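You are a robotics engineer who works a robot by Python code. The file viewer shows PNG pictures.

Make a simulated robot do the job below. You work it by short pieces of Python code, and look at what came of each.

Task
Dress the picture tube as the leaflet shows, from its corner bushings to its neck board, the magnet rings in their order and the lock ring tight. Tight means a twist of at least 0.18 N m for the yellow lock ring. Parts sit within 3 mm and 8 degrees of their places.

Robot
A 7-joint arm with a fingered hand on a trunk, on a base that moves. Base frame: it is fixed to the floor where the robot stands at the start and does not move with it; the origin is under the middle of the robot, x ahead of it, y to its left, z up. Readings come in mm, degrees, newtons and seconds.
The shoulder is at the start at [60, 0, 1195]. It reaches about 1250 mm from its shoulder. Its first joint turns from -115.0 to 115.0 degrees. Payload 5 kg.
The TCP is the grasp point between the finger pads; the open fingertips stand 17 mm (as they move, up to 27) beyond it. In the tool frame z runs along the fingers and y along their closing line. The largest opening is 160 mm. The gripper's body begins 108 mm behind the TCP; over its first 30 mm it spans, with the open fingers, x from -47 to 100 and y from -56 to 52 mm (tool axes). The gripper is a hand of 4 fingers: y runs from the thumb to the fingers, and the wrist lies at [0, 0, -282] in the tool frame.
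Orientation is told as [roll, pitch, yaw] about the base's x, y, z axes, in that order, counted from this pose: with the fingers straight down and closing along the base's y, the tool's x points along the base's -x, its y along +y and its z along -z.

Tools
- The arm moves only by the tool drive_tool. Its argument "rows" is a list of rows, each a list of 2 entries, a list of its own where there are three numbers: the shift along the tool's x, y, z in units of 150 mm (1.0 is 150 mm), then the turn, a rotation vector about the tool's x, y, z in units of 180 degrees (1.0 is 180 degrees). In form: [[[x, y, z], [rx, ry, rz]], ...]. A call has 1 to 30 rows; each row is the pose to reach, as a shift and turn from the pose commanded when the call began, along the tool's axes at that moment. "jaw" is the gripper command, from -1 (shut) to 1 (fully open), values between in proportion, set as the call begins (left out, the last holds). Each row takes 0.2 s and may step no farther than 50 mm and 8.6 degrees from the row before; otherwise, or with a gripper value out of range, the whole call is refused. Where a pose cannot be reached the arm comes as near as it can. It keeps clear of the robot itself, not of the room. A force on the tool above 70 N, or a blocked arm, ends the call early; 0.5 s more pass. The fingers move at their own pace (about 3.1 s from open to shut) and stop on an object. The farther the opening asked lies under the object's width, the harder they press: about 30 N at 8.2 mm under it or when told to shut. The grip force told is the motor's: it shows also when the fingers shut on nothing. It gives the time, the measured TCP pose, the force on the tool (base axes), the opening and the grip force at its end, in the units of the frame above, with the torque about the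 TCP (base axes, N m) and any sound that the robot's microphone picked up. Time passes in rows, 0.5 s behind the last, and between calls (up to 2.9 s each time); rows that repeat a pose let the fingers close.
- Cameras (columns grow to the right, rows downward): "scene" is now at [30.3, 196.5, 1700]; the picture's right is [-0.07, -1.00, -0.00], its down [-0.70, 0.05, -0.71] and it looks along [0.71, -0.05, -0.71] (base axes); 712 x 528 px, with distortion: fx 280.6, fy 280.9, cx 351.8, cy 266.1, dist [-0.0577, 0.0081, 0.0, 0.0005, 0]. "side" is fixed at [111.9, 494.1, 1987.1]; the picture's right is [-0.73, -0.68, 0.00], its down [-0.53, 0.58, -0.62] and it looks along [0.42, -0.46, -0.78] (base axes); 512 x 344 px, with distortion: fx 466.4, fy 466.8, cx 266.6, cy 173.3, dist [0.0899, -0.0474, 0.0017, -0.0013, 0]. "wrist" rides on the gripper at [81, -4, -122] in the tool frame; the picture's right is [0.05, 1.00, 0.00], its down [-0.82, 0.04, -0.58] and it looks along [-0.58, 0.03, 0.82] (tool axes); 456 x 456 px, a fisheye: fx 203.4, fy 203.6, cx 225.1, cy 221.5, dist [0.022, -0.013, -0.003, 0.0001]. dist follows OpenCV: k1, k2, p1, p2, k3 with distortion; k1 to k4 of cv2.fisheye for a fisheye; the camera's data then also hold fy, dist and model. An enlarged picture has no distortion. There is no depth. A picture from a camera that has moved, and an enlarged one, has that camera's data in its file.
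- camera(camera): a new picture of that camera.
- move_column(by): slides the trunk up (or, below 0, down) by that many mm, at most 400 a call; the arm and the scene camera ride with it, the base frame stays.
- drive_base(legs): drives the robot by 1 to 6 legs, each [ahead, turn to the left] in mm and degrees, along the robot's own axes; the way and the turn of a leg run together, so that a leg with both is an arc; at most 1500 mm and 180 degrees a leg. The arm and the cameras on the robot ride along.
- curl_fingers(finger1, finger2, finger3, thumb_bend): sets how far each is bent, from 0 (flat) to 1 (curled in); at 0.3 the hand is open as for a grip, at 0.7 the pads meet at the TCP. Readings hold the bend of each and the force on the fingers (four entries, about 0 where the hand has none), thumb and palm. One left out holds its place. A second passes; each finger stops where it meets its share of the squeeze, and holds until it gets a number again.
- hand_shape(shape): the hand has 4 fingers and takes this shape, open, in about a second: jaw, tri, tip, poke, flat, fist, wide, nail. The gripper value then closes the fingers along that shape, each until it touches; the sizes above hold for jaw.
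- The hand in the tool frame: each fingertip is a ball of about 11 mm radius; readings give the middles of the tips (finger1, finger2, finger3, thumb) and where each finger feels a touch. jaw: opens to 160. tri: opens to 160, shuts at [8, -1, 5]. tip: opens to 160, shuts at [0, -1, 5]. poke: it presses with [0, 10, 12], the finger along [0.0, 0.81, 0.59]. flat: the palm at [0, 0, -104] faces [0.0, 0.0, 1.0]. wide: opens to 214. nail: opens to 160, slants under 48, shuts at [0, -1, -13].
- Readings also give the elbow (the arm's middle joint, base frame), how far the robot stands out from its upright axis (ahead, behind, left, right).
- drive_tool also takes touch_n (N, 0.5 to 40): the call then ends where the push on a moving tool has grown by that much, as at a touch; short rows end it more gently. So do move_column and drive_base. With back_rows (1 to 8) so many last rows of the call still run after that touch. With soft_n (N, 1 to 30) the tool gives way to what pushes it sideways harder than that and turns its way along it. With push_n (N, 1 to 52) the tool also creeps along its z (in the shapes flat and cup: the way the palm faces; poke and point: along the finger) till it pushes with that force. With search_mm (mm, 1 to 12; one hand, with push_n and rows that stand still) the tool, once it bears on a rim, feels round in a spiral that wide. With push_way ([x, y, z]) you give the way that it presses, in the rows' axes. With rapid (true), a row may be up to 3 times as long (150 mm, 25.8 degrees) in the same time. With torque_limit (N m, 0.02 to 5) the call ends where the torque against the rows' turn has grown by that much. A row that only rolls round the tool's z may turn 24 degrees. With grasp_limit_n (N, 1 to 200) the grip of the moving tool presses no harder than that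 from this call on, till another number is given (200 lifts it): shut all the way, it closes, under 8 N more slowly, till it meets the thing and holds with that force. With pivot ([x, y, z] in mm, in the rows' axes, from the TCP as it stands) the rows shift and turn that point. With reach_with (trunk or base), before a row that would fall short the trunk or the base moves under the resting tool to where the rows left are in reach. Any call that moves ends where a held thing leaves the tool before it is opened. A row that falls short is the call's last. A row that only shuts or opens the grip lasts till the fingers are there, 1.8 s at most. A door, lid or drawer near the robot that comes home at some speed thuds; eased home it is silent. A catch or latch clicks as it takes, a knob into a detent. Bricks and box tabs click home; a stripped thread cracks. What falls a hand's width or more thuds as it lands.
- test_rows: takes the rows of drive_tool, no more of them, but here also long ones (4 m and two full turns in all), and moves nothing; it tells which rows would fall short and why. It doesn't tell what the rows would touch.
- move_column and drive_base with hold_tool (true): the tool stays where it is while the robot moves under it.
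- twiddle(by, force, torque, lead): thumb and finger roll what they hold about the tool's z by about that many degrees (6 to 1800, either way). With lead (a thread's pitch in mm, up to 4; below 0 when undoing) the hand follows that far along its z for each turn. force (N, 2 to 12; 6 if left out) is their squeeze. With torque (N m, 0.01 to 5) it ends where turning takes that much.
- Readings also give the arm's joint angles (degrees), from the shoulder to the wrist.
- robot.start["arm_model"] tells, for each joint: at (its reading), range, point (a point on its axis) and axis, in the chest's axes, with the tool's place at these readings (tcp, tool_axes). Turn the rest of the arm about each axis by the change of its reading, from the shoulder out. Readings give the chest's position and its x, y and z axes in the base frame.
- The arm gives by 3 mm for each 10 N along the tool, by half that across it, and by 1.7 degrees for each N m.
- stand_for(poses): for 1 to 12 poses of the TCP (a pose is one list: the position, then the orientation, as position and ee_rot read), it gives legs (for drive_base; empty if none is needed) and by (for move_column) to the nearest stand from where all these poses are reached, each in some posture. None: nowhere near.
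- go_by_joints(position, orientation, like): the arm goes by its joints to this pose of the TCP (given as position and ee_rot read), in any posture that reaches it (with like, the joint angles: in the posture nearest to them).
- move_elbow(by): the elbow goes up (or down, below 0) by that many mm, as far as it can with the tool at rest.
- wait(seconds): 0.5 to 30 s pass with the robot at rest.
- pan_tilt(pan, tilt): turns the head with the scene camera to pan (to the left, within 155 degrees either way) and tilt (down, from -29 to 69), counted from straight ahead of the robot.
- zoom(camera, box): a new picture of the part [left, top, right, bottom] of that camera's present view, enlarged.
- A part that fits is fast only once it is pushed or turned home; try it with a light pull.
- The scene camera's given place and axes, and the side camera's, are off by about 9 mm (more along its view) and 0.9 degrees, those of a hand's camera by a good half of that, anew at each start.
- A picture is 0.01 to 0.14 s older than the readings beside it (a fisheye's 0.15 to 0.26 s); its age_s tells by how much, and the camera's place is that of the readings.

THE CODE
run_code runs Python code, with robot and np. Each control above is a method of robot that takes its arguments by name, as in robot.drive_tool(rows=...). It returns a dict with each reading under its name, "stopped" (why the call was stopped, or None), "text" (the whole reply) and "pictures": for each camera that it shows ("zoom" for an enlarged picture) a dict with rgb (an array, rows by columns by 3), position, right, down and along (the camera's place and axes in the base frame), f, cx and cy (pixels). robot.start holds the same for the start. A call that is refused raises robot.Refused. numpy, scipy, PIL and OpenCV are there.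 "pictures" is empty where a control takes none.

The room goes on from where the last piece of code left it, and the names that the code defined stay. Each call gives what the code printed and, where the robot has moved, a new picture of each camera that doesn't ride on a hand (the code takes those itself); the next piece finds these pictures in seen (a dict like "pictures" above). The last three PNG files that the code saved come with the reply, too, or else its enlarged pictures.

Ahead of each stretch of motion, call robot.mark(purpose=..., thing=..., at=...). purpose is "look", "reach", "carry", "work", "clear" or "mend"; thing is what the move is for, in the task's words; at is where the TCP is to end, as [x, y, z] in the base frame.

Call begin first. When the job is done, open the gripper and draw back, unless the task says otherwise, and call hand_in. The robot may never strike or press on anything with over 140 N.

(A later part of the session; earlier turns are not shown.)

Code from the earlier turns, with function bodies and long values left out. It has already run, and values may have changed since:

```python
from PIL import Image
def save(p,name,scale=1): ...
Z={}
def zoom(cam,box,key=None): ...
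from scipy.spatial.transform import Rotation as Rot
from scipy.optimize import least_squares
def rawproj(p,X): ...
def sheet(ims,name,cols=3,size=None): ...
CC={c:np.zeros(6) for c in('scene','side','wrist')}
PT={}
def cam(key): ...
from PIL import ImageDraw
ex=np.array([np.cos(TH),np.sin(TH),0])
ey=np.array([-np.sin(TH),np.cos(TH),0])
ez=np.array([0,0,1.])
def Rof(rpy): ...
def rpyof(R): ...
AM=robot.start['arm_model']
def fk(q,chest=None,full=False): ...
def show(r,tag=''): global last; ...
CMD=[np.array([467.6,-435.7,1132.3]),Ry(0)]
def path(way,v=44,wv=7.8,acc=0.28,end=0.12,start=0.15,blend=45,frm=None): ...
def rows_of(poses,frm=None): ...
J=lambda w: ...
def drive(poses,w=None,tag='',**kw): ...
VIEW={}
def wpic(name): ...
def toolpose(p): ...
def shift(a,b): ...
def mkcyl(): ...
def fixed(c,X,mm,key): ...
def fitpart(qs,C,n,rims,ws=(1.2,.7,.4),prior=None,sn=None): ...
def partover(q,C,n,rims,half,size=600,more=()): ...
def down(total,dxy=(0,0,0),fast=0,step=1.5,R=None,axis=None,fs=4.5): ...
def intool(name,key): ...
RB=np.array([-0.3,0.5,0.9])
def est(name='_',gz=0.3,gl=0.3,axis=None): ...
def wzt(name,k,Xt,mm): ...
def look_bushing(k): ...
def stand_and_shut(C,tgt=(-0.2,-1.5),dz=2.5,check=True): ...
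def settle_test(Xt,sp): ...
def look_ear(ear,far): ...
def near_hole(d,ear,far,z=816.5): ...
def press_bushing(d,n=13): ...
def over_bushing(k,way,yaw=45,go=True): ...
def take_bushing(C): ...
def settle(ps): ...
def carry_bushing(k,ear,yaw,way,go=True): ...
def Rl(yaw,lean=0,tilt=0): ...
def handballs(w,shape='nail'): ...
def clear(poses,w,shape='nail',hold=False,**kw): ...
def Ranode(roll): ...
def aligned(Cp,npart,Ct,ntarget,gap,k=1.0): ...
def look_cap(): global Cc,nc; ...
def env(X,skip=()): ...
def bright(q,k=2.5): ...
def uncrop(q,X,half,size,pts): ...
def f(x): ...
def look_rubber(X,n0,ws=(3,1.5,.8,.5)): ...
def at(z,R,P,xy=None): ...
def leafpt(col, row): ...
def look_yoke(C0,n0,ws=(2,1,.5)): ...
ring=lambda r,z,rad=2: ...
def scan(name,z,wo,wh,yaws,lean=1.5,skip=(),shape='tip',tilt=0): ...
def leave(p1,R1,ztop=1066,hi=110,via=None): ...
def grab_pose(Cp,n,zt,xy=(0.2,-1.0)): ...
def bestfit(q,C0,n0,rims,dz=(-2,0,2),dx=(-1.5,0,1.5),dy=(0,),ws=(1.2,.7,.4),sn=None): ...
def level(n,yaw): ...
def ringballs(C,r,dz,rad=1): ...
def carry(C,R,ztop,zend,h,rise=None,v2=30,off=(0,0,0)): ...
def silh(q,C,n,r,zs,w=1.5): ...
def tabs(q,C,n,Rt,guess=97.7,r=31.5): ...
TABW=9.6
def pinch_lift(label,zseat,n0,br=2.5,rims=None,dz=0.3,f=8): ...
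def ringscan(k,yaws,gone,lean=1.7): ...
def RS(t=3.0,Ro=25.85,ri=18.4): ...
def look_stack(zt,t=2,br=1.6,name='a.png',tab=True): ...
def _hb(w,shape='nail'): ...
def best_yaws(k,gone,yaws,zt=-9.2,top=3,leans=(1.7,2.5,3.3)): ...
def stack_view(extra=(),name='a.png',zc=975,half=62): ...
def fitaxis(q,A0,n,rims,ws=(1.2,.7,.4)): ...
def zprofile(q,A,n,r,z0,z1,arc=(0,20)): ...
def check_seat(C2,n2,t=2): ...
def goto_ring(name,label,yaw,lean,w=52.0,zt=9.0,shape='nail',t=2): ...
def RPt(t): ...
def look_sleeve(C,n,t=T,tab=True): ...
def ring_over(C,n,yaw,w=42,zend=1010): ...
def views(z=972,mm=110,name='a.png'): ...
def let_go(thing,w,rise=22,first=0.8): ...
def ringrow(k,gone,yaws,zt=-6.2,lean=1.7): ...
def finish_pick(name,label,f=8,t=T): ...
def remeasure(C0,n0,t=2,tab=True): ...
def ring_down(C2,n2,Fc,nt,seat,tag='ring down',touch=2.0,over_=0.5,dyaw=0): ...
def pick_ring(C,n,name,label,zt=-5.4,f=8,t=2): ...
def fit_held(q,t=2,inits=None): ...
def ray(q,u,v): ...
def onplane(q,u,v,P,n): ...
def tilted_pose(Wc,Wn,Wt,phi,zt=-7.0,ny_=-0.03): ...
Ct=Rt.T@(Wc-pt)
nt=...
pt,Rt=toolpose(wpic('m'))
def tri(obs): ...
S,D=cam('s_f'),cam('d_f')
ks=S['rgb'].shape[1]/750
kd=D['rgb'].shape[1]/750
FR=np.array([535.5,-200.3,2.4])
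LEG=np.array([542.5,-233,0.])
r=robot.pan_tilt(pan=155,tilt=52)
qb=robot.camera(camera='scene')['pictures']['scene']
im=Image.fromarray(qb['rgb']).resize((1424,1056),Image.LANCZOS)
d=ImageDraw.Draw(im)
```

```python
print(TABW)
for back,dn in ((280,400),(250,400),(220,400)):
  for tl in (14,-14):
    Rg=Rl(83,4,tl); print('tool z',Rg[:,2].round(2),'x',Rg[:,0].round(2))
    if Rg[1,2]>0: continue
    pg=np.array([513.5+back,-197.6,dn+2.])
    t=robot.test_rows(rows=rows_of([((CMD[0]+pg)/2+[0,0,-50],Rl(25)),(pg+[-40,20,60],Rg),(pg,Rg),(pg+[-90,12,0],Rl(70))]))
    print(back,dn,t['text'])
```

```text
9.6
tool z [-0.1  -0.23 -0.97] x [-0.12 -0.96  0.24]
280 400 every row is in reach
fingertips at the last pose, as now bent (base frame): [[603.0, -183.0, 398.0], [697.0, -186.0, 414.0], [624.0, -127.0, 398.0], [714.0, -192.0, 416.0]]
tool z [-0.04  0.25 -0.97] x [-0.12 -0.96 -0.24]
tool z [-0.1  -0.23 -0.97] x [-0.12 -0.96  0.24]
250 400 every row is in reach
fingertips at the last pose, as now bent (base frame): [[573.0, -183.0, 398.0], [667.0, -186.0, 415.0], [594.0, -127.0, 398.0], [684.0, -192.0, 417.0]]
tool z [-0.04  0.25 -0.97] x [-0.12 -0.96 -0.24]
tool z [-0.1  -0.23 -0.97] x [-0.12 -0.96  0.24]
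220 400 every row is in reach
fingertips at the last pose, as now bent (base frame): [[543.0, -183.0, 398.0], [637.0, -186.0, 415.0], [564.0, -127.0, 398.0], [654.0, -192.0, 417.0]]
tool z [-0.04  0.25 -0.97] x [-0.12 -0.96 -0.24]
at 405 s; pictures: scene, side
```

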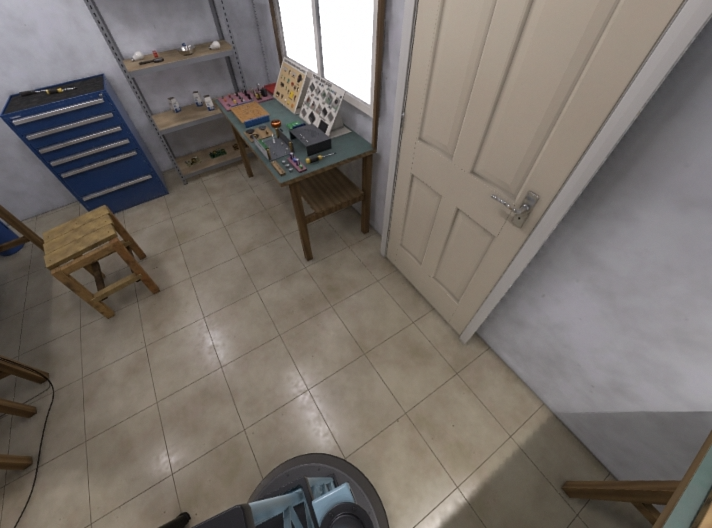

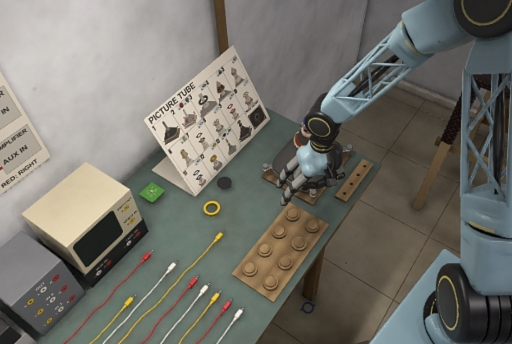

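```python
def ik(p,R,q0,chest,wq=1e-2):
    lo=np.array(AM['range'])[:,0]; hi=np.array(AM['range'])[:,1]
    def f(q):
        a,b=fk(q,chest); return np.concatenate([(a-p),Rot.from_matrix(b@R.T).as_rotvec()*300,(q-q0)*wq])
    s=least_squares(f,np.clip(q0,lo+.1,hi-.1),bounds=(lo,hi)); return s.x,np.linalg.norm(s.fun[:6])
TC=PT['tabcorner']
def bench_sd(X):
    X=np.atleast_2d(X); u=(X-TC)@ex; v=(X-TC)@ey
    du=-(u+2); dv=-(v+2); dz=np.maximum(X[:,2]-760,725-X[:,2]); D=np.stack([du,dv,dz],1)
    top=np.linalg.norm(np.maximum(D,0),axis=1)+np.minimum(D.max(1),0)
    return top
def leg_sd(X):
    X=np.atleast_2d(X); u=(X-LEG)@ex; v=(X-LEG)@ey; D=np.stack([np.abs(u-23.5)-23.5,np.abs(v+23.5)-23.5,X[:,2]-730],1)
    return np.linalg.norm(np.maximum(D,0),axis=1)+np.minimum(D.max(1),0)
q0=np.array(last['joint angles'],float)
for back in (280,240,200):
    chest=np.array([1.2-back,1.3,1197.8-400]); p0=CMD[0]-[back,0,400]
    Rg=Rl(83,4,14); pg=np.array([513.5,-197.6,2.])
    ps=path([(np.array([p0[0]+40,-150,250]),Rl(50),90),(pg+[-30,15,70],Rg),(pg,Rg)],frm=(p0,CMD[1]))
    q=q0.copy(); worst=1e9
    for p,R in ps:
        q,e=ik(p,R,q,chest); P=fk(q,chest,True)[2]
        arm=np.concatenate([np.linspace(P[1],P[3],8),np.linspace(P[3],P[5],12)]); worst=min(worst,bench_sd(arm).min())
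    print(back,len(ps),'q',q.round(0),'err',round(e,2),'elbow',P[3].round(0),'wrist',P[5].round(0),'min axis-to-bench',round(worst), 'leg',leg_sd(arm).min().round())
```

```text
280 23 q [  22.  109.   33.   40.  -68.   50. -152.] err 0.0 elbow [ 217. -152.  604.] wrist [ 541. -132.  275.] min axis-to-bench 173 leg 100.0
240 22 q [  25.  104.   29.   52.  -71.   45. -144.] err 0.0 elbow [ 260. -181.  639.] wrist [ 541. -132.  275.] min axis-to-bench 145 leg 100.0
200 21 q [  26.  101.   25.   62.  -74.   41. -136.] err 0.0 elbow [ 302. -197.  665.] wrist [ 541. -132.  275.] min axis-to-bench 108 leg 97.0
at 405 s; pictures: none, as the robot has not moved
```

```python
robot.mark(purpose='mend',thing='second blue magnet ring (on the floor)',at=[514,-198,2])
r=robot.pan_tilt(pan=-18,tilt=48); show(r,'head')
r=robot.drive_base(legs=[[-280,0]]); show(r,'back'); print(r['robot x, y, heading'],r['chest position'])
assert not r['stopped']
r=robot.move_column(by=-400); show(r,'down'); print(r['robot x, y, heading'],r['chest position'],r['elbow'])
CMD[0],CMD[1]=np.array(r['position'])-RB,Rof(r['ee_rot'])
fixed('scene',FR,260,'s_fl'); fixed('side',FR,260,'d_fl'); sheet([bright(Z['s_fl'],1.6),bright(Z['d_fl'],1.6)],'a.png',size=750)
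```

```text
head t 408.5 pos [541.8, -152.8, 936.0] rot [0.9, -0.4, -35.8] F [0.2, 0.1, 0.2] T [0.02, -0.02, 0.01] w 0.3 gf 7.7 ff [0.1, 0.0, 0.1, 0.1, 0.0, 0.0] stop None
back t 410.6 pos [261.9, -151.8, 936.0] rot [0.9, -0.4, -35.7] F [0.3, 0.3, -0.1] T [-0.03, -0.05, 0.0] w 0.3 gf 8.3 ff [0.0, 0.0, 0.1, 0.1, 0.1, 0.0] stop None
[-277.9, -1.8, -0.0] [-280.4, -1.0, 1198.1]
down t 412.4 pos [264.5, -152.5, 838.1] rot [0.9, -0.4, -35.7] F [0.8, 0.1, -0.9] T [-0.05, 0.01, 0.03] w 0.3 gf 7.8 ff [0.0, 0.1, 0.0, 0.0, 0.0, 0.1] stop None
    out of reach, approached as far as the arm can: row 1 (row 1: the arm would meet the robot's body; short by 302.0 mm and 0.0 degrees)
[-277.4, -1.8, -0.0] [-278.1, -1.3, 1100.2] [3.7, -198.0, 1501.4]
at 412 s; pictures: scene, side, a.png
```

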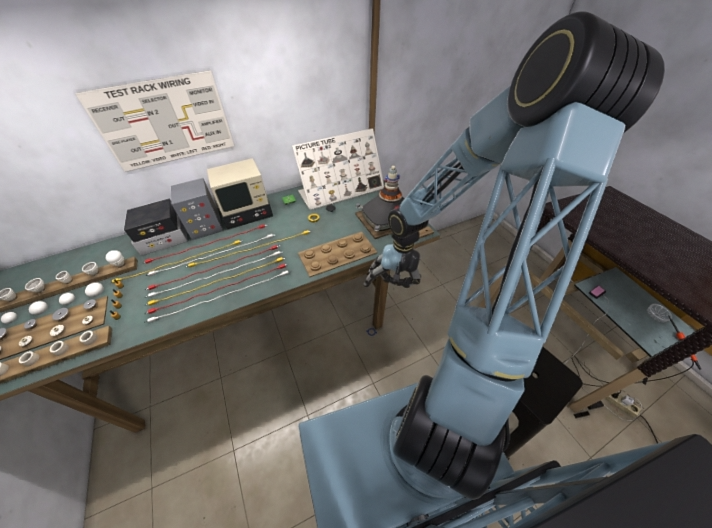

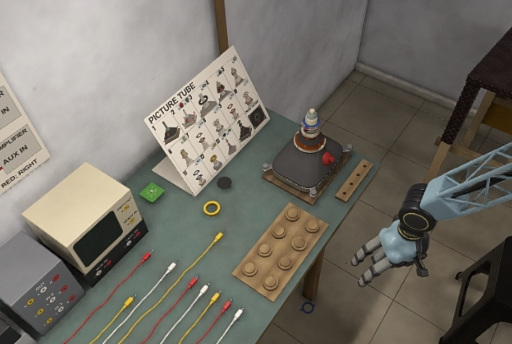

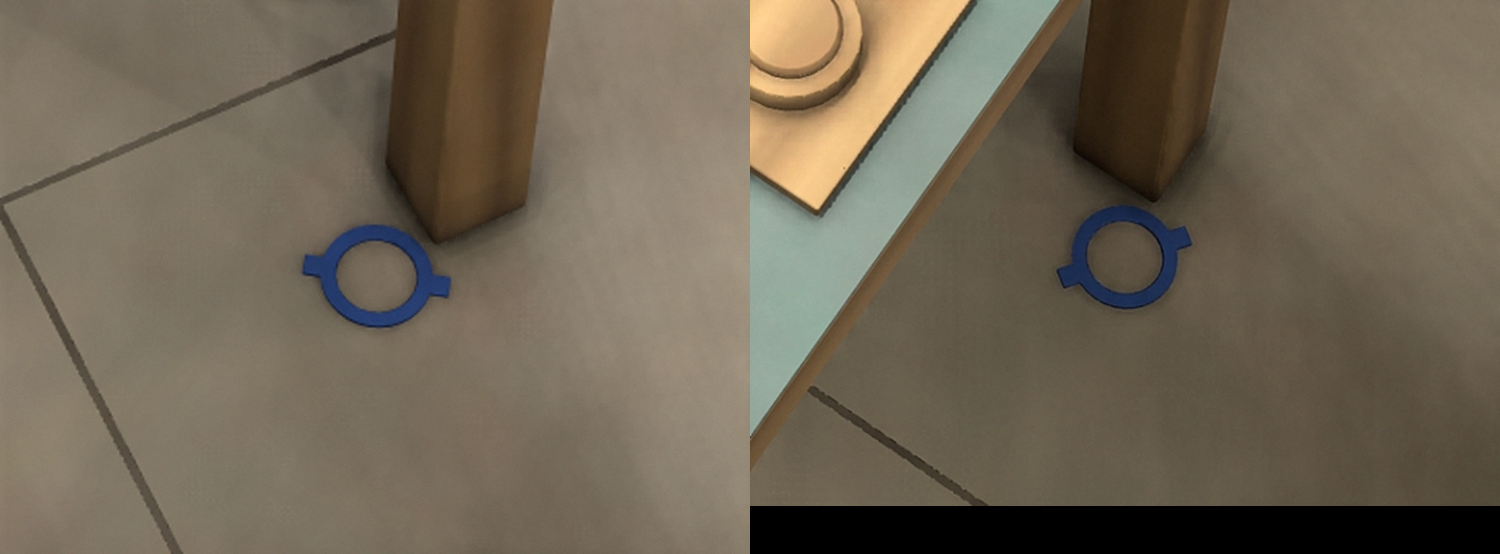

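```python
print(last['text'])
Rg=Rl(83,4,14); pg=np.array([513.5,-197.6,2.])
for p,R in ((CMD[0]-[0,0,300],CMD[1]),(np.array([330,-150,450.]),Rl(20)),(np.array([350,-150,250.]),Rl(50)),(pg,Rg)):
    print(p,robot.test_rows(rows=rows_of([(p,R)]))['text'].split('\nfingertips')[0])
print(robot.stand_for(poses=[[pg.tolist(),rpyof(Rg).tolist()],[[420,-185,2],[0,0,61]]])['text'])
```

```text
time_s: 412.4
position: [264.5, -152.5, 838.1]
ee_rot: [0.9, -0.4, -35.7]
ft_force: [0.8, 0.1, -0.9]
torque: [-0.05, 0.01, 0.03]
grip_width: 0.3
grip_force: 7.8
shape: nail
bend: [0.27, 0.76, 0.27, 0.85]
finger forces: [0.0, 0.1, 0.0, 0.0, 0.0, 0.1]
fingertips: [[29.7, 94.9, 3.7], [-0.4, 5.5, -12.2], [-29.9, 95.4, 3.8], [-0.7, -12.1, -13.1]]
joint angles: [46.3, 32.2, 33.2, 127.7, -35.7, 28.6, -39.4]
elbow: [3.7, -198.0, 1501.4]
out of reach, approached as far as the arm can: row 1 (row 1: the arm would meet the robot's body; short by 302.0 mm and 0.0 degrees)
trunk travel left (down, up): [-455.0, 535.0]
robot x, y, heading: [-277.4, -1.8, -0.0]
stands out: [638.0, 310.0, 350.0, 350.0]
chest position: [-278.1, -1.3, 1100.2]
chest axes: [[1.0, 0.0018, -0.0003], [-0.0018, 1.0, 0.0001], [0.0003, -0.0001, 1.0]]
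head pan, tilt: [-18.0, 48.0]
[ 264.8 -153.   537.2] every row is in reach
[ 330. -150.  450.] every row is in reach
[ 350. -150.  250.] every row is in reach
[ 513.5 -197.6    2. ] would fall short: row 1 (row 1: the arm would meet the robot's body; short by 253.0 mm and 34.0 degrees; the last pose is in reach with the trunk moved by -400.0 mm; with reach_with the robot looks for a place from which the rows are in reach)
Traceback (most recent call last):
  File "code188", line 5, in <module>
    print(robot.stand_for(poses=[[pg.tolist(),rpyof(Rg).tolist()],[[420,-185,2],[0,0,61]]])['text'])
          ~~~~~~~~~~~~~~~^^^^^^^^^^^^^^^^^^^^^^^^^^^^^^^^^^^^^^^^^^^^^^^^^^^^^^^^^^^^^^^^^^
Refused: a pose must be a list of 6 entries
at 412 s; pictures: scene, side
```

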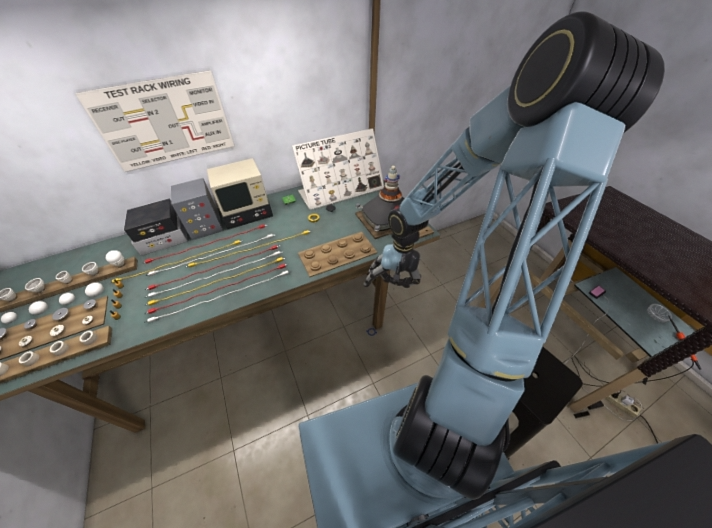

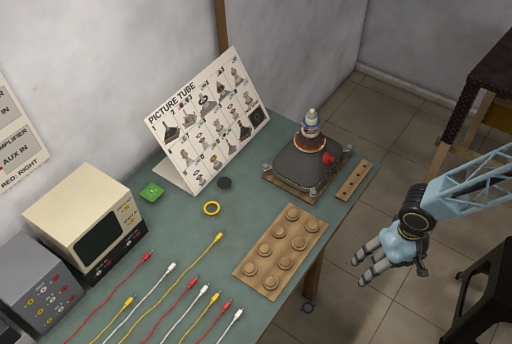

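```python
pA=np.array([335.,-160,440]); RA=Rl(50,2,6)
ps=path([(pA,RA)],end=0.2); print(len(ps))
q=np.array(last['joint angles'],float); ch=np.array(last['chest position']); worst=1e9; hw=1e9
HB=np.concatenate(list(handballs(25,'nail').values()))
for p,R in ps:
    q,e=ik(p,R,q,ch); P=fk(q,ch,True)[2]
    arm=np.concatenate([np.linspace(P[1],P[3],8),np.linspace(P[3],P[5],12)]); worst=min(worst,bench_sd(arm).min()); hw=min(hw,(bench_sd(p+HB[:,:3]@R.T)-HB[:,3]).min())
print(q.round(),P[3].round(),worst,hw)
tx=robot.test_rows(rows=rows_of(ps))['text']; print(tx[:200]); assert tx.startswith('every row') and hw>40 and worst>110
r=drive(ps,w=22,tag='hand down',grasp_limit_n=30); print(r['elbow'])
assert not r['stopped']
r=robot.move_column(by=-300); show(r,'down'); print(r['robot x, y, heading'],r['chest position'],r['elbow'])
CMD[0],CMD[1]=np.array(r['position'])-RB,CMD[1]
```

```text
15
[ 32.  80.  22.  96. -75.  28. -94.] [ 211. -255. 1143.] 98.42334584704658 46.408851432968135
every row is in reach
fingertips at the last pose, as now bent (base frame): [[240.0, -121.0, 443.0], [329.0, -155.0, 452.0], [279.0, -75.0, 436.0], [343.0, -166.0, 454.0]]
Traceback (most recent call last):
  File "code189", line 9, in <module>
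    tx=robot.test_rows(rows=rows_of(ps))['text']; print(tx[:200]); assert tx.startswith('every row') and hw>40 and worst>110
                                                                          ^^^^^^^^^^^^^^^^^^^^^^^^^^^^^^^^^^^^^^^^^^^^^^^^^^
AssertionError
at 412 s; pictures: scene, side
```

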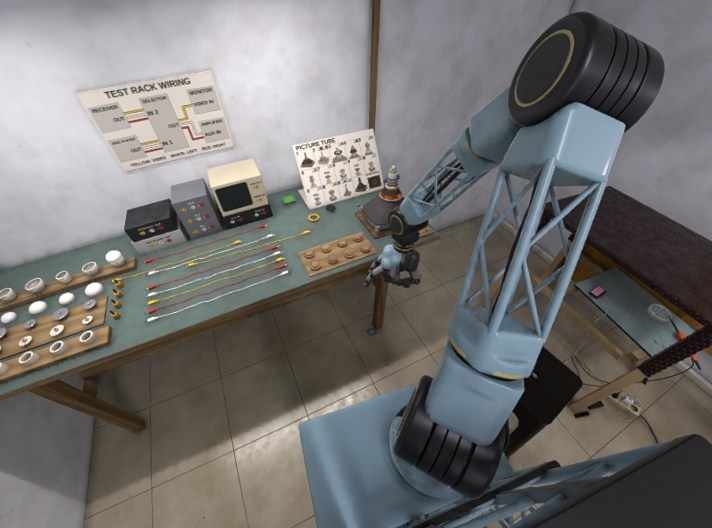

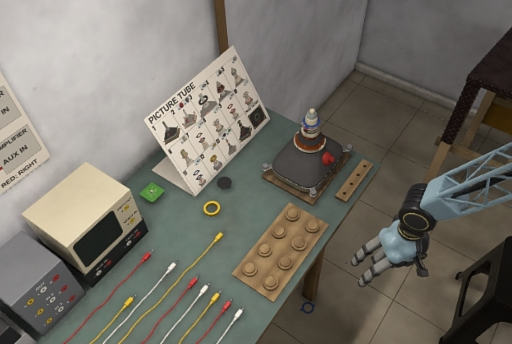

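```python
pA=np.array([300.,-165,440]); RA=Rl(50,2,6)
ps=path([(pA,RA)],end=0.2); print(len(ps))
def armcheck(ps,ch=None,q=None,w=25):
    q=np.array(last['joint angles'],float) if q is None else q; ch=np.array(last['chest position']) if ch is None else ch; worst=1e9; hw=1e9; lg=1e9
    HB=np.concatenate(list(handballs(w,'nail').values()))
    for p,R in ps:
        q,e=ik(p,R,q,ch); P=fk(q,ch,True)[2]
        arm=np.concatenate([np.linspace(P[1],P[3],8),np.linspace(P[3],P[5],12)]); worst=min(worst,bench_sd(arm).min()); X=p+HB[:,:3]@R.T
        hw=min(hw,(bench_sd(X)-HB[:,3]).min()); lg=min(lg,(leg_sd(X)-HB[:,3]).min())
    print('q',q.round(),'elbow',P[3].round(),'arm axis-bench %.0f hand-bench %.0f hand-leg %.1f'%(worst,hw,lg)); return worst,hw,lg
worst,hw,lg=armcheck(ps)
tx=robot.test_rows(rows=rows_of(ps))['text']; print(tx[:200]); assert tx.startswith('every row') and hw>40 and worst>110
r=drive(ps,w=22,tag='hand down',grasp_limit_n=30); print(r['elbow'])
assert not r['stopped']
r=robot.move_column(by=-300); show(r,'down'); print(r['robot x, y, heading'],r['chest position'],r['elbow'])
CMD[0],CMD[1]=np.array(r['position'])-RB,CMD[1]
```

```text
15
q [ 32.  79.  18. 101. -79.  24. -88.] elbow [ 213. -250. 1157.] arm axis-bench 134 hand-bench 82 hand-leg 170.3
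every row is in reach
fingertips at the last pose, as now bent (base frame): [[205.0, -126.0, 443.0], [294.0, -159.0, 452.0], [244.0, -80.0, 436.0], [308.0, -171.0, 454.0]]
hand down t 416.7 pos [297.8, -164.5, 439.9] rot [2.0, 5.9, 50.1] F [0.7, -0.2, -0.6] T [0.02, 0.02, 0.0] w 22.8 gf 0.0 ff [0.0, 0.0, 0.0, 0.0, 0.0, 0.0] stop None
    joints allow a turn about the tool's z of: [360.0, -80.0]
   read-cmd [-2.2  0.5 -0.1] [ 0.08 -0.06  0.1 ] tips [0.2, 22.3, -11.8] [-0.4, -24.9, -13.4] q [32.1, 78.7, 18.8, 100.9, -80.0, 24.3, -87.9] chest [-278.2, 0.0, 1098.4]
[211.3, -252.3, 1157.1]
down t 421.1 pos [297.7, -163.0, 139.6] rot [2.0, 5.9, 50.1] F [-0.2, -0.3, 0.2] T [-0.01, 0.04, -0.03] w 22.8 gf 0.0 ff [0.1, 0.0, 0.1, 0.0, 0.0, 0.0] stop None
[-277.4, -1.8, -0.0] [-279.4, -0.1, 800.5] [213.4, -249.7, 860.1]
at 421 s; pictures: scene, side
```

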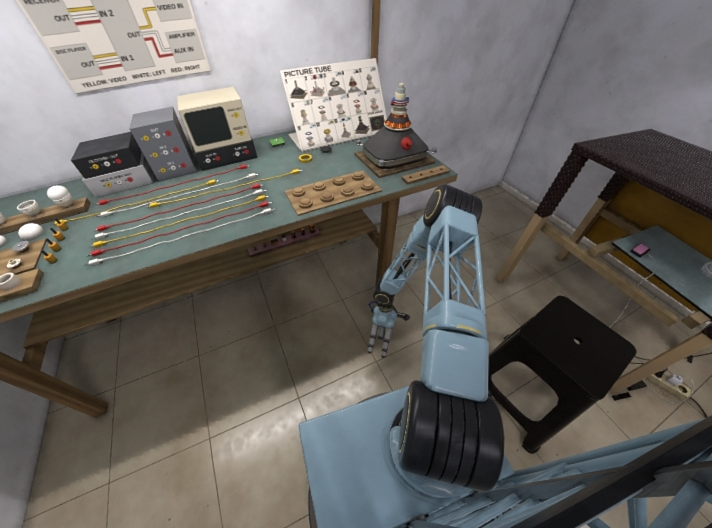

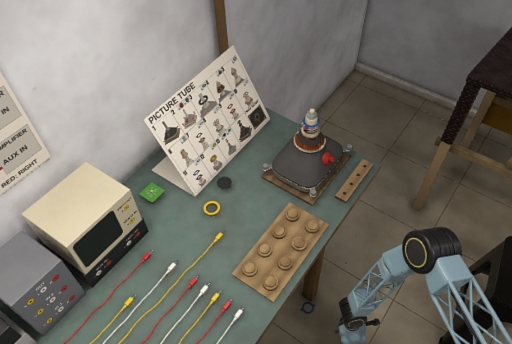

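```python
a=zoom('scene',[230,170,450,333],'s_u1'); p=wpic('f')
sheet([bright(Z['s_u1'],2.0),bright(p,1.8)],'a.png',size=800)
q=cam('s_u1'); print(q['position'],q['rgb'].shape)
```

```text
[-263.141   165.5183 1299.3361] (526, 712, 3)
at 421 s; pictures: a.png
```

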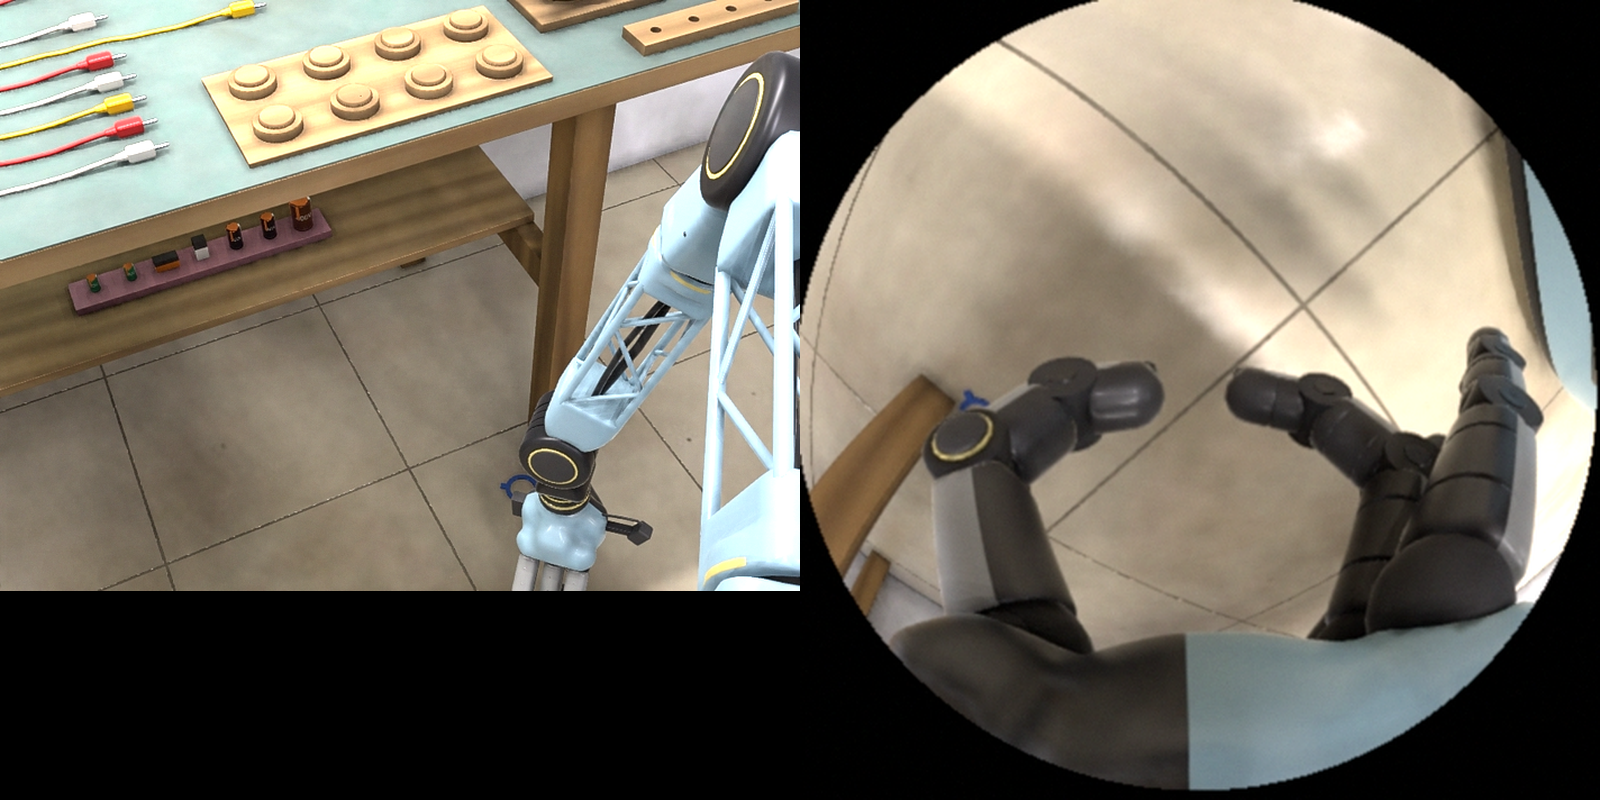

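```python
q=cam('s_u1'); k=712/800
for nm,(u,v) in dict(shelf=(533,212),rail=(520,232),rail2=(538,285)).items():
    X=onplane(q,u*k,v*k,LEG-ey*15,ey); print(nm,X.round(),((X-LEG)@ex).round())
HB=handballs(20,'nail')
for yaw in (70,76,83,90,97):
  for lean,tilt in ((0,12),(0,16),(3,12),(3,16),(6,10),(6,13)):
    R=Rl(yaw,lean,tilt); a=np.radians(yaw+90); pc=FR+22.1*np.array([np.cos(a),np.sin(a),0]); pc[2]=0
    p=pc-R@np.array([0,-1,-2.])
    o={g:round(float((leg_sd(p+b[:,:3]@R.T)-b[:,3]).min()),1) for g,b in HB.items()}
    lo={g:round(float(((p+b[:,:3]@R.T)[:,2]-b[:,3]).min()),1) for g,b in HB.items() if g in('pinch','idle','fingers')}
    print(yaw,lean,tilt,{g:v for g,v in o.items() if v<30},lo,(p+HB['pinch'][:,:3]@R.T)[:,2].round(1))
```

```text
shelf [ 644. -234.  461.] 101.0
rail [ 674. -230.  403.] 130.0
rail2 [ 619. -238.  353.] 75.0
70 0 12 {'pinch': 23.6, 'fingers': 7.1, 'palm': -0.1, 'cam': 17.0, 'wrist': 26.8} {'pinch': -0.3, 'fingers': 1.7, 'idle': -6.0} [10.8 11.7]
70 0 16 {'pinch': 24.3, 'fingers': 10.3, 'palm': 7.2, 'cam': 17.0} {'pinch': -0.5, 'fingers': 1.4, 'idle': -8.2} [10.6 11.5]
70 3 12 {'pinch': 23.1, 'fingers': 5.2, 'palm': -3.2, 'cam': 10.1, 'wrist': 22.1} {'pinch': -1.4, 'fingers': 0.0, 'idle': 0.4} [11.8 10.6]
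70 3 16 {'pinch': 23.8, 'fingers': 8.2, 'palm': 3.9, 'cam': 10.9} {'pinch': -1.6, 'fingers': -0.2, 'idle': -2.0} [11.6 10.4]
70 6 10 {'pinch': 22.4, 'fingers': 1.9, 'palm': -9.8, 'cam': 5.3, 'wrist': 11.7} {'pinch': -2.5, 'fingers': -1.6, 'idle': 7.9} [12.9  9.5]
70 6 13 {'pinch': 22.8, 'fingers': 4.0, 'palm': -4.6, 'cam': 3.0, 'wrist': 20.2} {'pinch': -2.6, 'fingers': -1.7, 'idle': 6.1} [12.8  9.4]
76 0 12 {'pinch': 23.7, 'fingers': 11.9, 'palm': 1.6, 'cam': 13.8, 'wrist': 26.8} {'pinch': -0.3, 'fingers': 1.7, 'idle': -6.0} [10.8 11.7]
76 0 16 {'pinch': 24.5, 'fingers': 14.9, 'palm': 9.3, 'cam': 14.2} {'pinch': -0.5, 'fingers': 1.4, 'idle': -8.2} [10.6 11.5]
76 3 12 {'pinch': 23.3, 'fingers': 10.2, 'palm': -1.0, 'cam': 6.9, 'wrist': 22.5} {'pinch': -1.4, 'fingers': 0.0, 'idle': 0.4} [11.8 10.6]
76 3 16 {'pinch': 23.9, 'fingers': 13.4, 'palm': 6.5, 'cam': 7.8} {'pinch': -1.6, 'fingers': -0.2, 'idle': -2.0} [11.6 10.4]
76 6 10 {'pinch': 22.5, 'fingers': 7.1, 'palm': -7.3, 'cam': 1.6, 'wrist': 12.8} {'pinch': -2.5, 'fingers': -1.6, 'idle': 7.9} [12.9  9.5]
76 6 13 {'pinch': 23.0, 'fingers': 9.3, 'palm': -1.9, 'cam': 0.0, 'wrist': 21.7} {'pinch': -2.6, 'fingers': -1.7, 'idle': 6.1} [12.8  9.4]
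83 0 12 {'pinch': 23.8, 'fingers': 16.8, 'palm': 3.8, 'cam': 10.0, 'wrist': 26.5} {'pinch': -0.3, 'fingers': 1.7, 'idle': -6.0} [10.8 11.7]
83 0 16 {'pinch': 24.6, 'fingers': 18.1, 'palm': 11.8, 'cam': 10.4} {'pinch': -0.5, 'fingers': 1.4, 'idle': -8.2} [10.6 11.5]
83 3 12 {'pinch': 23.4, 'fingers': 16.0, 'palm': 1.9, 'cam': 3.1, 'wrist': 22.7} {'pinch': -1.4, 'fingers': 0.0, 'idle': 0.4} [11.8 10.6]
83 3 16 {'pinch': 24.1, 'fingers': 17.2, 'palm': 9.7, 'cam': 3.7} {'pinch': -1.6, 'fingers': -0.2, 'idle': -2.0} [11.6 10.4]
83 6 10 {'pinch': 22.7, 'fingers': 13.3, 'palm': -3.9, 'cam': -2.8, 'wrist': 13.6} {'pinch': -2.5, 'fingers': -1.6, 'idle': 7.9} [12.9  9.5]
83 6 13 {'pinch': 23.2, 'fingers': 15.5, 'palm': 1.7, 'cam': -3.3, 'wrist': 22.9} {'pinch': -2.6, 'fingers': -1.7, 'idle': 6.1} [12.8  9.4]
90 0 12 {'pinch': 23.9, 'fingers': 20.0, 'palm': 6.4, 'cam': 6.2, 'wrist': 25.8} {'pinch': -0.3, 'fingers': 1.7, 'idle': -6.0} [10.8 11.7]
90 0 16 {'pinch': 24.7, 'fingers': 21.3, 'palm': 14.5, 'cam': 6.3} {'pinch': -0.5, 'fingers': 1.4, 'idle': -8.2} [10.6 11.5]
90 3 12 {'pinch': 23.6, 'fingers': 19.3, 'palm': 5.1, 'cam': -0.7, 'wrist': 22.6} {'pinch': -1.4, 'fingers': 0.0, 'idle': 0.4} [11.8 10.6]
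90 3 16 {'pinch': 24.3, 'fingers': 20.5, 'palm': 13.1, 'cam': -0.5} {'pinch': -1.6, 'fingers': -0.2, 'idle': -2.0} [11.6 10.4]
90 6 10 {'pinch': 22.9, 'fingers': 18.2, 'palm': -0.1, 'cam': -7.3, 'wrist': 14.0} {'pinch': -2.5, 'fingers': -1.6, 'idle': 7.9} [12.9  9.5]
90 6 13 {'pinch': 23.4, 'fingers': 18.9, 'palm': 5.7, 'cam': -6.3, 'wrist': 23.5} {'pinch': -2.6, 'fingers': -1.7, 'idle': 6.1} [12.8  9.4]
97 0 12 {'pinch': 23.9, 'fingers': 23.2, 'palm': 9.2, 'cam': 2.1, 'wrist': 24.9} {'pinch': -0.3, 'fingers': 1.7, 'idle': -6.0} [10.8 11.7]
97 0 16 {'pinch': 24.7, 'fingers': 24.4, 'palm': 17.4, 'cam': 2.1} {'pinch': -0.5, 'fingers': 1.4, 'idle': -8.2} [10.6 11.5]
97 3 12 {'pinch': 23.6, 'fingers': 22.6, 'palm': 8.6, 'cam': -4.7, 'wrist': 22.2} {'pinch': -1.4, 'fingers': 0.0, 'idle': 0.4} [11.8 10.6]
97 3 16 {'pinch': 24.4, 'fingers': 23.8, 'palm': 16.6, 'cam': -4.9} {'pinch': -1.6, 'fingers': -0.2, 'idle': -2.0} [11.6 10.4]
97 6 10 {'pinch': 23.0, 'fingers': 21.6, 'palm': 4.0, 'cam': -11.7, 'wrist': 14.1} {'pinch': -2.5, 'fingers': -1.6, 'idle': 7.9} [12.9  9.5]
97 6 13 {'pinch': 23.5, 'fingers': 22.3, 'palm': 9.9, 'cam': -11.6, 'wrist': 23.7} {'pinch': -2.6, 'fingers': -1.7, 'idle': 6.1} [12.8  9.4]
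at 421 s; pictures: none, as the robot has not moved
```

```python
YF=61.4; Rd=Rl(YF,2.5); Wd=92; TH=np.array([0,-Wd/2-13,4.2]); dd=np.array([np.cos(np.radians(YF+90)),np.sin(np.radians(YF+90)),0])
pd=np.array([*FR[:2],12.])+dd*4-Rd@TH; print(pd)
pp=pd+[0,0,25]
way=[(pp+dd*35+[0,0,30],Rd,60),(pp,Rd)]
ps=settle(path(way,end=0.1)); print(len(ps)); worst,hw,lg=armcheck(ps+[(pd,Rd)],w=Wd)
HB=handballs(Wd,'nail'); print({g:round(float((leg_sd(pd+b[:,:3]@Rd.T)-b[:,3]).min()),1) for g,b in HB.items()},{g:round(float(((pd+b[:,:3]@Rd.T)[:,2]-b[:,3]).min()),1) for g,b in HB.items()})
tx=robot.test_rows(rows=rows_of(ps+[(pd,Rd)]))['text']; print(tx[:200]); assert tx.startswith('every row') and lg>10 and worst>110
robot.mark(purpose='mend',thing='second blue magnet ring: slide it away from the bench leg',at=pd.round().tolist())
r=drive(ps,w=Wd,tag='over floor ring'); print(r['fingertips'],r['elbow'])
pt,Rt=est('m'); Ct=Rt.T@(FR-pt); nt=Rt.T@ez; q=wzt('m','z',Ct,150); print(Ct)
sheet([partover(bright(q,1.8),Ct,nt,RPt(2.4)[:2],74,800),bright(VIEW['m']['raw'],1.8)],'a.png',size=800)
```

```text
[ 480.3972 -170.257    18.7695]
11
q [  33.  104.   37.   56.  -65.   40. -134.] elbow [ 194. -239.  650.] arm axis-bench 212 hand-bench 283 hand-leg 6.9
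{'pinch': 24.2, 'fingers': 6.9, 'idle': 110.6, 'palm': 20.8, 'cam': 63.4, 'wrist': 24.6} {'pinch': -0.8, 'fingers': 9.9, 'idle': 26.7, 'palm': 120.6, 'cam': 126.0, 'wrist': 154.6}
every row is in reach
fingertips at the last pose, as now bent (base frame): [[357.0, -137.0, 41.0], [461.0, -160.0, 33.0], [385.0, -84.0, 41.0], [502.0, -182.0, 33.0]]
Traceback (most recent call last):
  File "code193", line 7, in <module>
    tx=robot.test_rows(rows=rows_of(ps+[(pd,Rd)]))['text']; print(tx[:200]); assert tx.startswith('every row') and lg>10 and worst>110
                                                                                    ^^^^^^^^^^^^^^^^^^^^^^^^^^^^^^^^^^^^^^^^^^^^^^^^^^
AssertionError
at 421 s; pictures: scene, side
```

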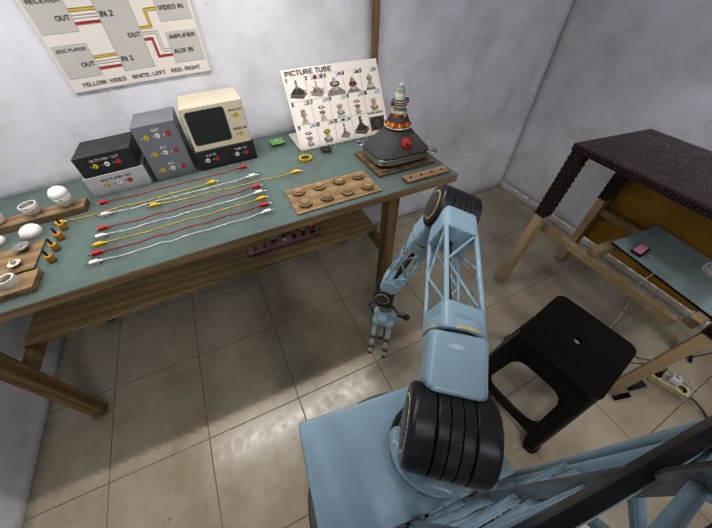

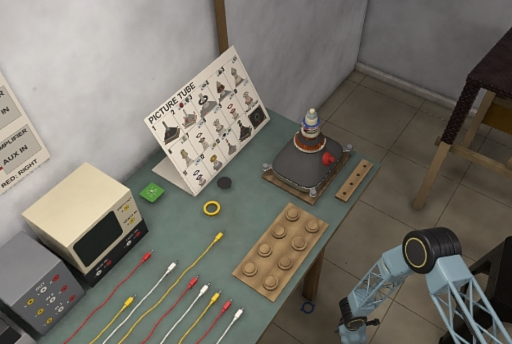

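```python
Rd=Rl(70,2.5,5)
pd=np.array([*FR[:2],12.])+dd*4-Rd@TH; print(pd)
pp=pd+[0,0,25]
way=[(pp+dd*35+[0,0,30],Rd,60),(pp,Rd)]
ps=settle(path(way,end=0.1)); print(len(ps)); worst,hw,lg=armcheck(ps+[(pd,Rd)],w=Wd)
HB=handballs(Wd,'nail'); print({g:round(float((leg_sd(pd+b[:,:3]@Rd.T)-b[:,3]).min()),1) for g,b in HB.items()},{g:round(float(((pd+b[:,:3]@Rd.T)[:,2]-b[:,3]).min()),1) for g,b in HB.items()})
tx=robot.test_rows(rows=rows_of(ps+[(pd,Rd)]))['text']; print(tx[:200]); assert tx.startswith('every row') and lg>12 and worst>110
robot.mark(purpose='mend',thing='second blue magnet ring: slide it away from the bench leg',at=pd.round().tolist())
r=drive(ps,w=Wd,tag='over floor ring'); print(r['fingertips'],r['elbow'])
pt,Rt=est('m'); Ct=Rt.T@(FR-pt); nt=Rt.T@ez; q=wzt('m','z',Ct,150); print(Ct)
sheet([partover(bright(q,1.8),Ct,nt,RPt(2.4)[:2],74,800),bright(VIEW['m']['raw'],1.8)],'a.png',size=800)
```

```text
[ 476.9729 -177.7335   18.7438]
11
q [  30.  103.   34.   56.  -67.   42. -138.] elbow [ 206. -220.  654.] arm axis-bench 205 hand-bench 283 hand-leg 13.6
{'pinch': 24.1, 'fingers': 13.6, 'idle': 106.7, 'palm': 17.2, 'cam': 53.4, 'wrist': 33.6} {'pinch': -0.8, 'fingers': 9.8, 'idle': 24.0, 'palm': 116.8, 'cam': 130.8, 'wrist': 149.7}
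every row is in reach
fingertips at the last pose, as now bent (base frame): [[351.0, -162.0, 43.0], [457.0, -169.0, 33.0], [371.0, -105.0, 38.0], [500.0, -185.0, 33.0]]
over floor ring t 423.4 pos [476.6, -176.8, 47.1] rot [2.5, 4.8, 69.9] F [0.1, -0.4, -0.1] T [-0.02, -0.02, -0.01] w 92.4 gf 0.1 ff [0.1, 0.0, 0.0, 0.0, 0.0, 0.0] stop None
    joints allow a turn about the tool's z of: [360.0, -30.0]
   read-cmd [-0.4  0.9  3.4] [ 0.19 -0.07 -0.1 ] tips [0.0, 56.3, 6.8] [0.7, -58.0, 3.3] q [31.0, 99.3, 32.9, 60.7, -66.8, 41.8, -136.0] chest [-279.4, -0.1, 800.4]
[[29.7, 124.9, -14.9], [0.0, 56.3, 6.8], [-29.4, 125.2, -14.1], [0.7, -58.0, 3.3]] [210.7, -231.6, 682.2]
   meas [ 476.63 -178.1    45.35] meas-cmd [-0.34 -0.36  1.6 ] [ 0.16 -0.   -0.08] -> cmd [ 476.87 -177.84   44.22]
[ -2.7785 -64.6988  39.4061]
at 423 s; pictures: scene, side, a.png
```

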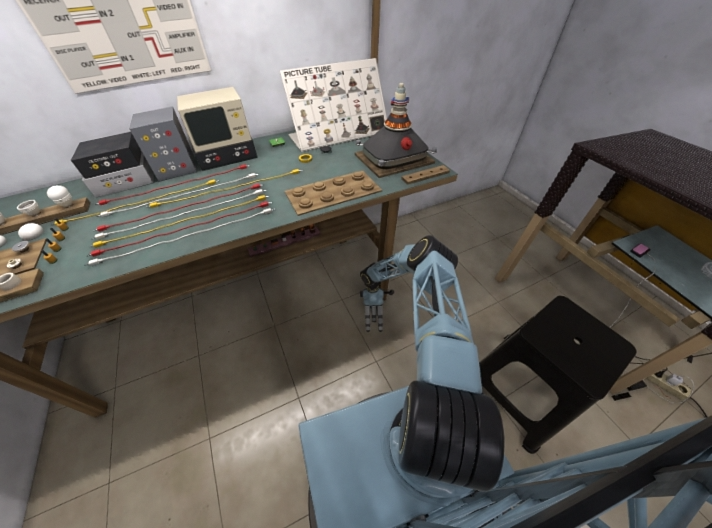

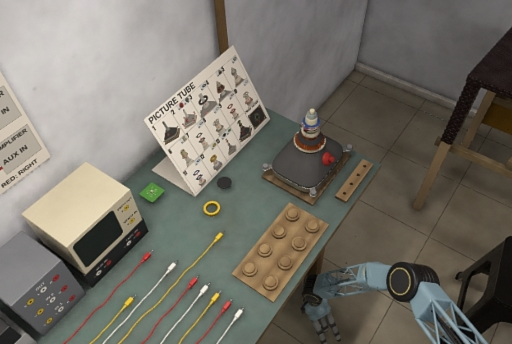

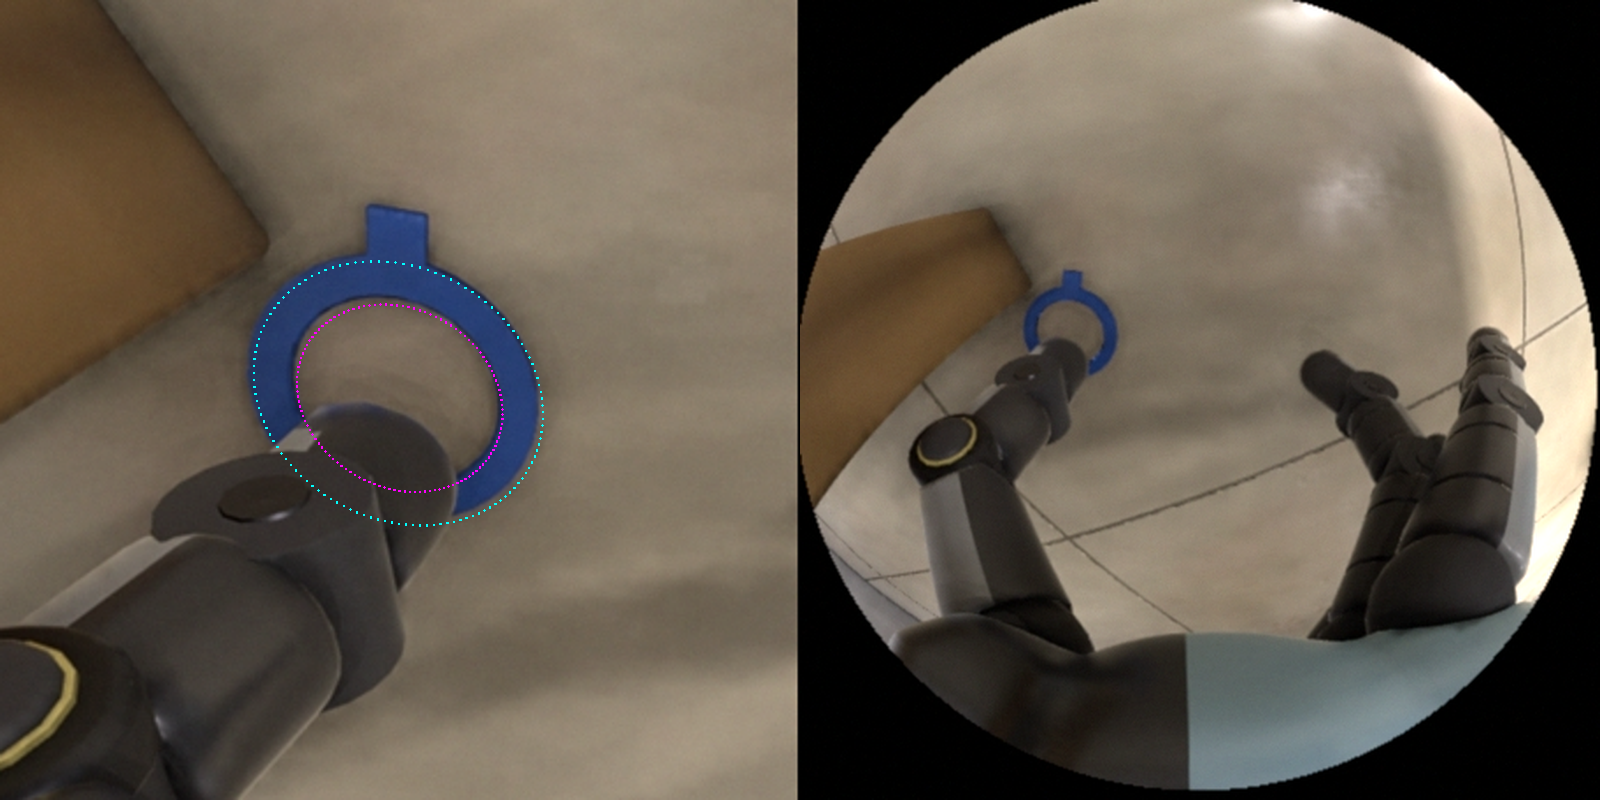

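```python
C,n=bestfit(q,Ct,nt,[(25.85,0,(0,90)),(18.4,0,(0,80))],dz=(-2,0,2),dx=(0,1.5),dy=(-1,0),sn=.3)
Wr=pt+Rt@C; print('ring world',Wr.round(1),'tabs',tabs(q,C,n,Rt,guess=61.4))
TH=np.array([0.3,-58.2,3.6]); tb=CMD[0]+CMD[1]@TH; print('thumb',tb.round(1))
dxy=np.array([*(Wr+dd*3-tb)[:2],0]); h=tb[2]-12-(Wr[2]-2.4); print(dxy,h)
ds=np.cumsum([4,5,5,4,3,2]); ds=list(ds*(h-2)/ds[-1])+[h-.6,h+.8,h+2.2,h+3.6]
p0=CMD[0].copy()
r=drive([(p0+dxy*min(1,(i+1)/3)-ez*d,CMD[1]) for i,d in enumerate(ds)],tag='thumb down',touch_n=1.5)
pt,Rt=est('m',gz=1); Ct=Rt.T@(Wr-pt); nt=Rt.T@ez; q=wzt('m','z',Ct,130); print(Ct, 'thumb',(pt+Rt@TH).round(1))
sheet([partover(bright(q,1.8),Ct,nt,RPt(2.4)[:2],64,800),bright(VIEW['m']['raw'],1.8)],'a.png',size=800)
```

```text
fit [ -1.83 -65.58  39.96] [ 0.085  0.047 -0.995] res 0.051 found 0.96
ring world [ 536.  -201.5    1.9] tabs [66.3 61. ]
thumb [ 531.1 -198.5   38.1]
[ 2.26   -1.6207  0.    ] 26.634759359958572
thumb down t 425.5 pos [479.8, -178.8, 20.6] rot [2.3, 4.9, 69.8] F [0.5, -0.6, 0.5] T [0.0, -0.02, 0.01] w 92.3 gf 0.1 ff [0.1, 0.0, 0.1, 0.1, 0.5, 0.1] stop stopped in row 8: the force on the tool changed by as much as was asked; the commanded pose now lies on the row's line, as far along as the tool got
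    touch: [-, -, -, [-8.0, -66.4, 17.4]]
    joints allow a turn about the tool's z of: [360.0, -20.0]
    stopped in row 8: the force on the tool changed by as much as was asked; the commanded pose now lies on the row's line, as far along as the tool got
   read-cmd [0.7 0.7 6.6] [-0.01 -0.22 -0.17] tips [0.0, 56.3, 6.8] [0.7, -58.0, 3.3] q [30.1, 102.5, 33.1, 56.1, -66.0, 41.8, -138.1] chest [-279.4, -0.1, 800.4]
   meas [ 480.3  -179.65   19.43] meas-cmd [ 1.17 -0.19  5.44] [ 0.04 -0.24 -0.03] -> cmd [ 479.48 -179.52   19.43]
[  0.0502 -60.8497  15.181 ] thumb [ 534.2 -200.1   13.6]
at 426 s; pictures: scene, side, a.png
```

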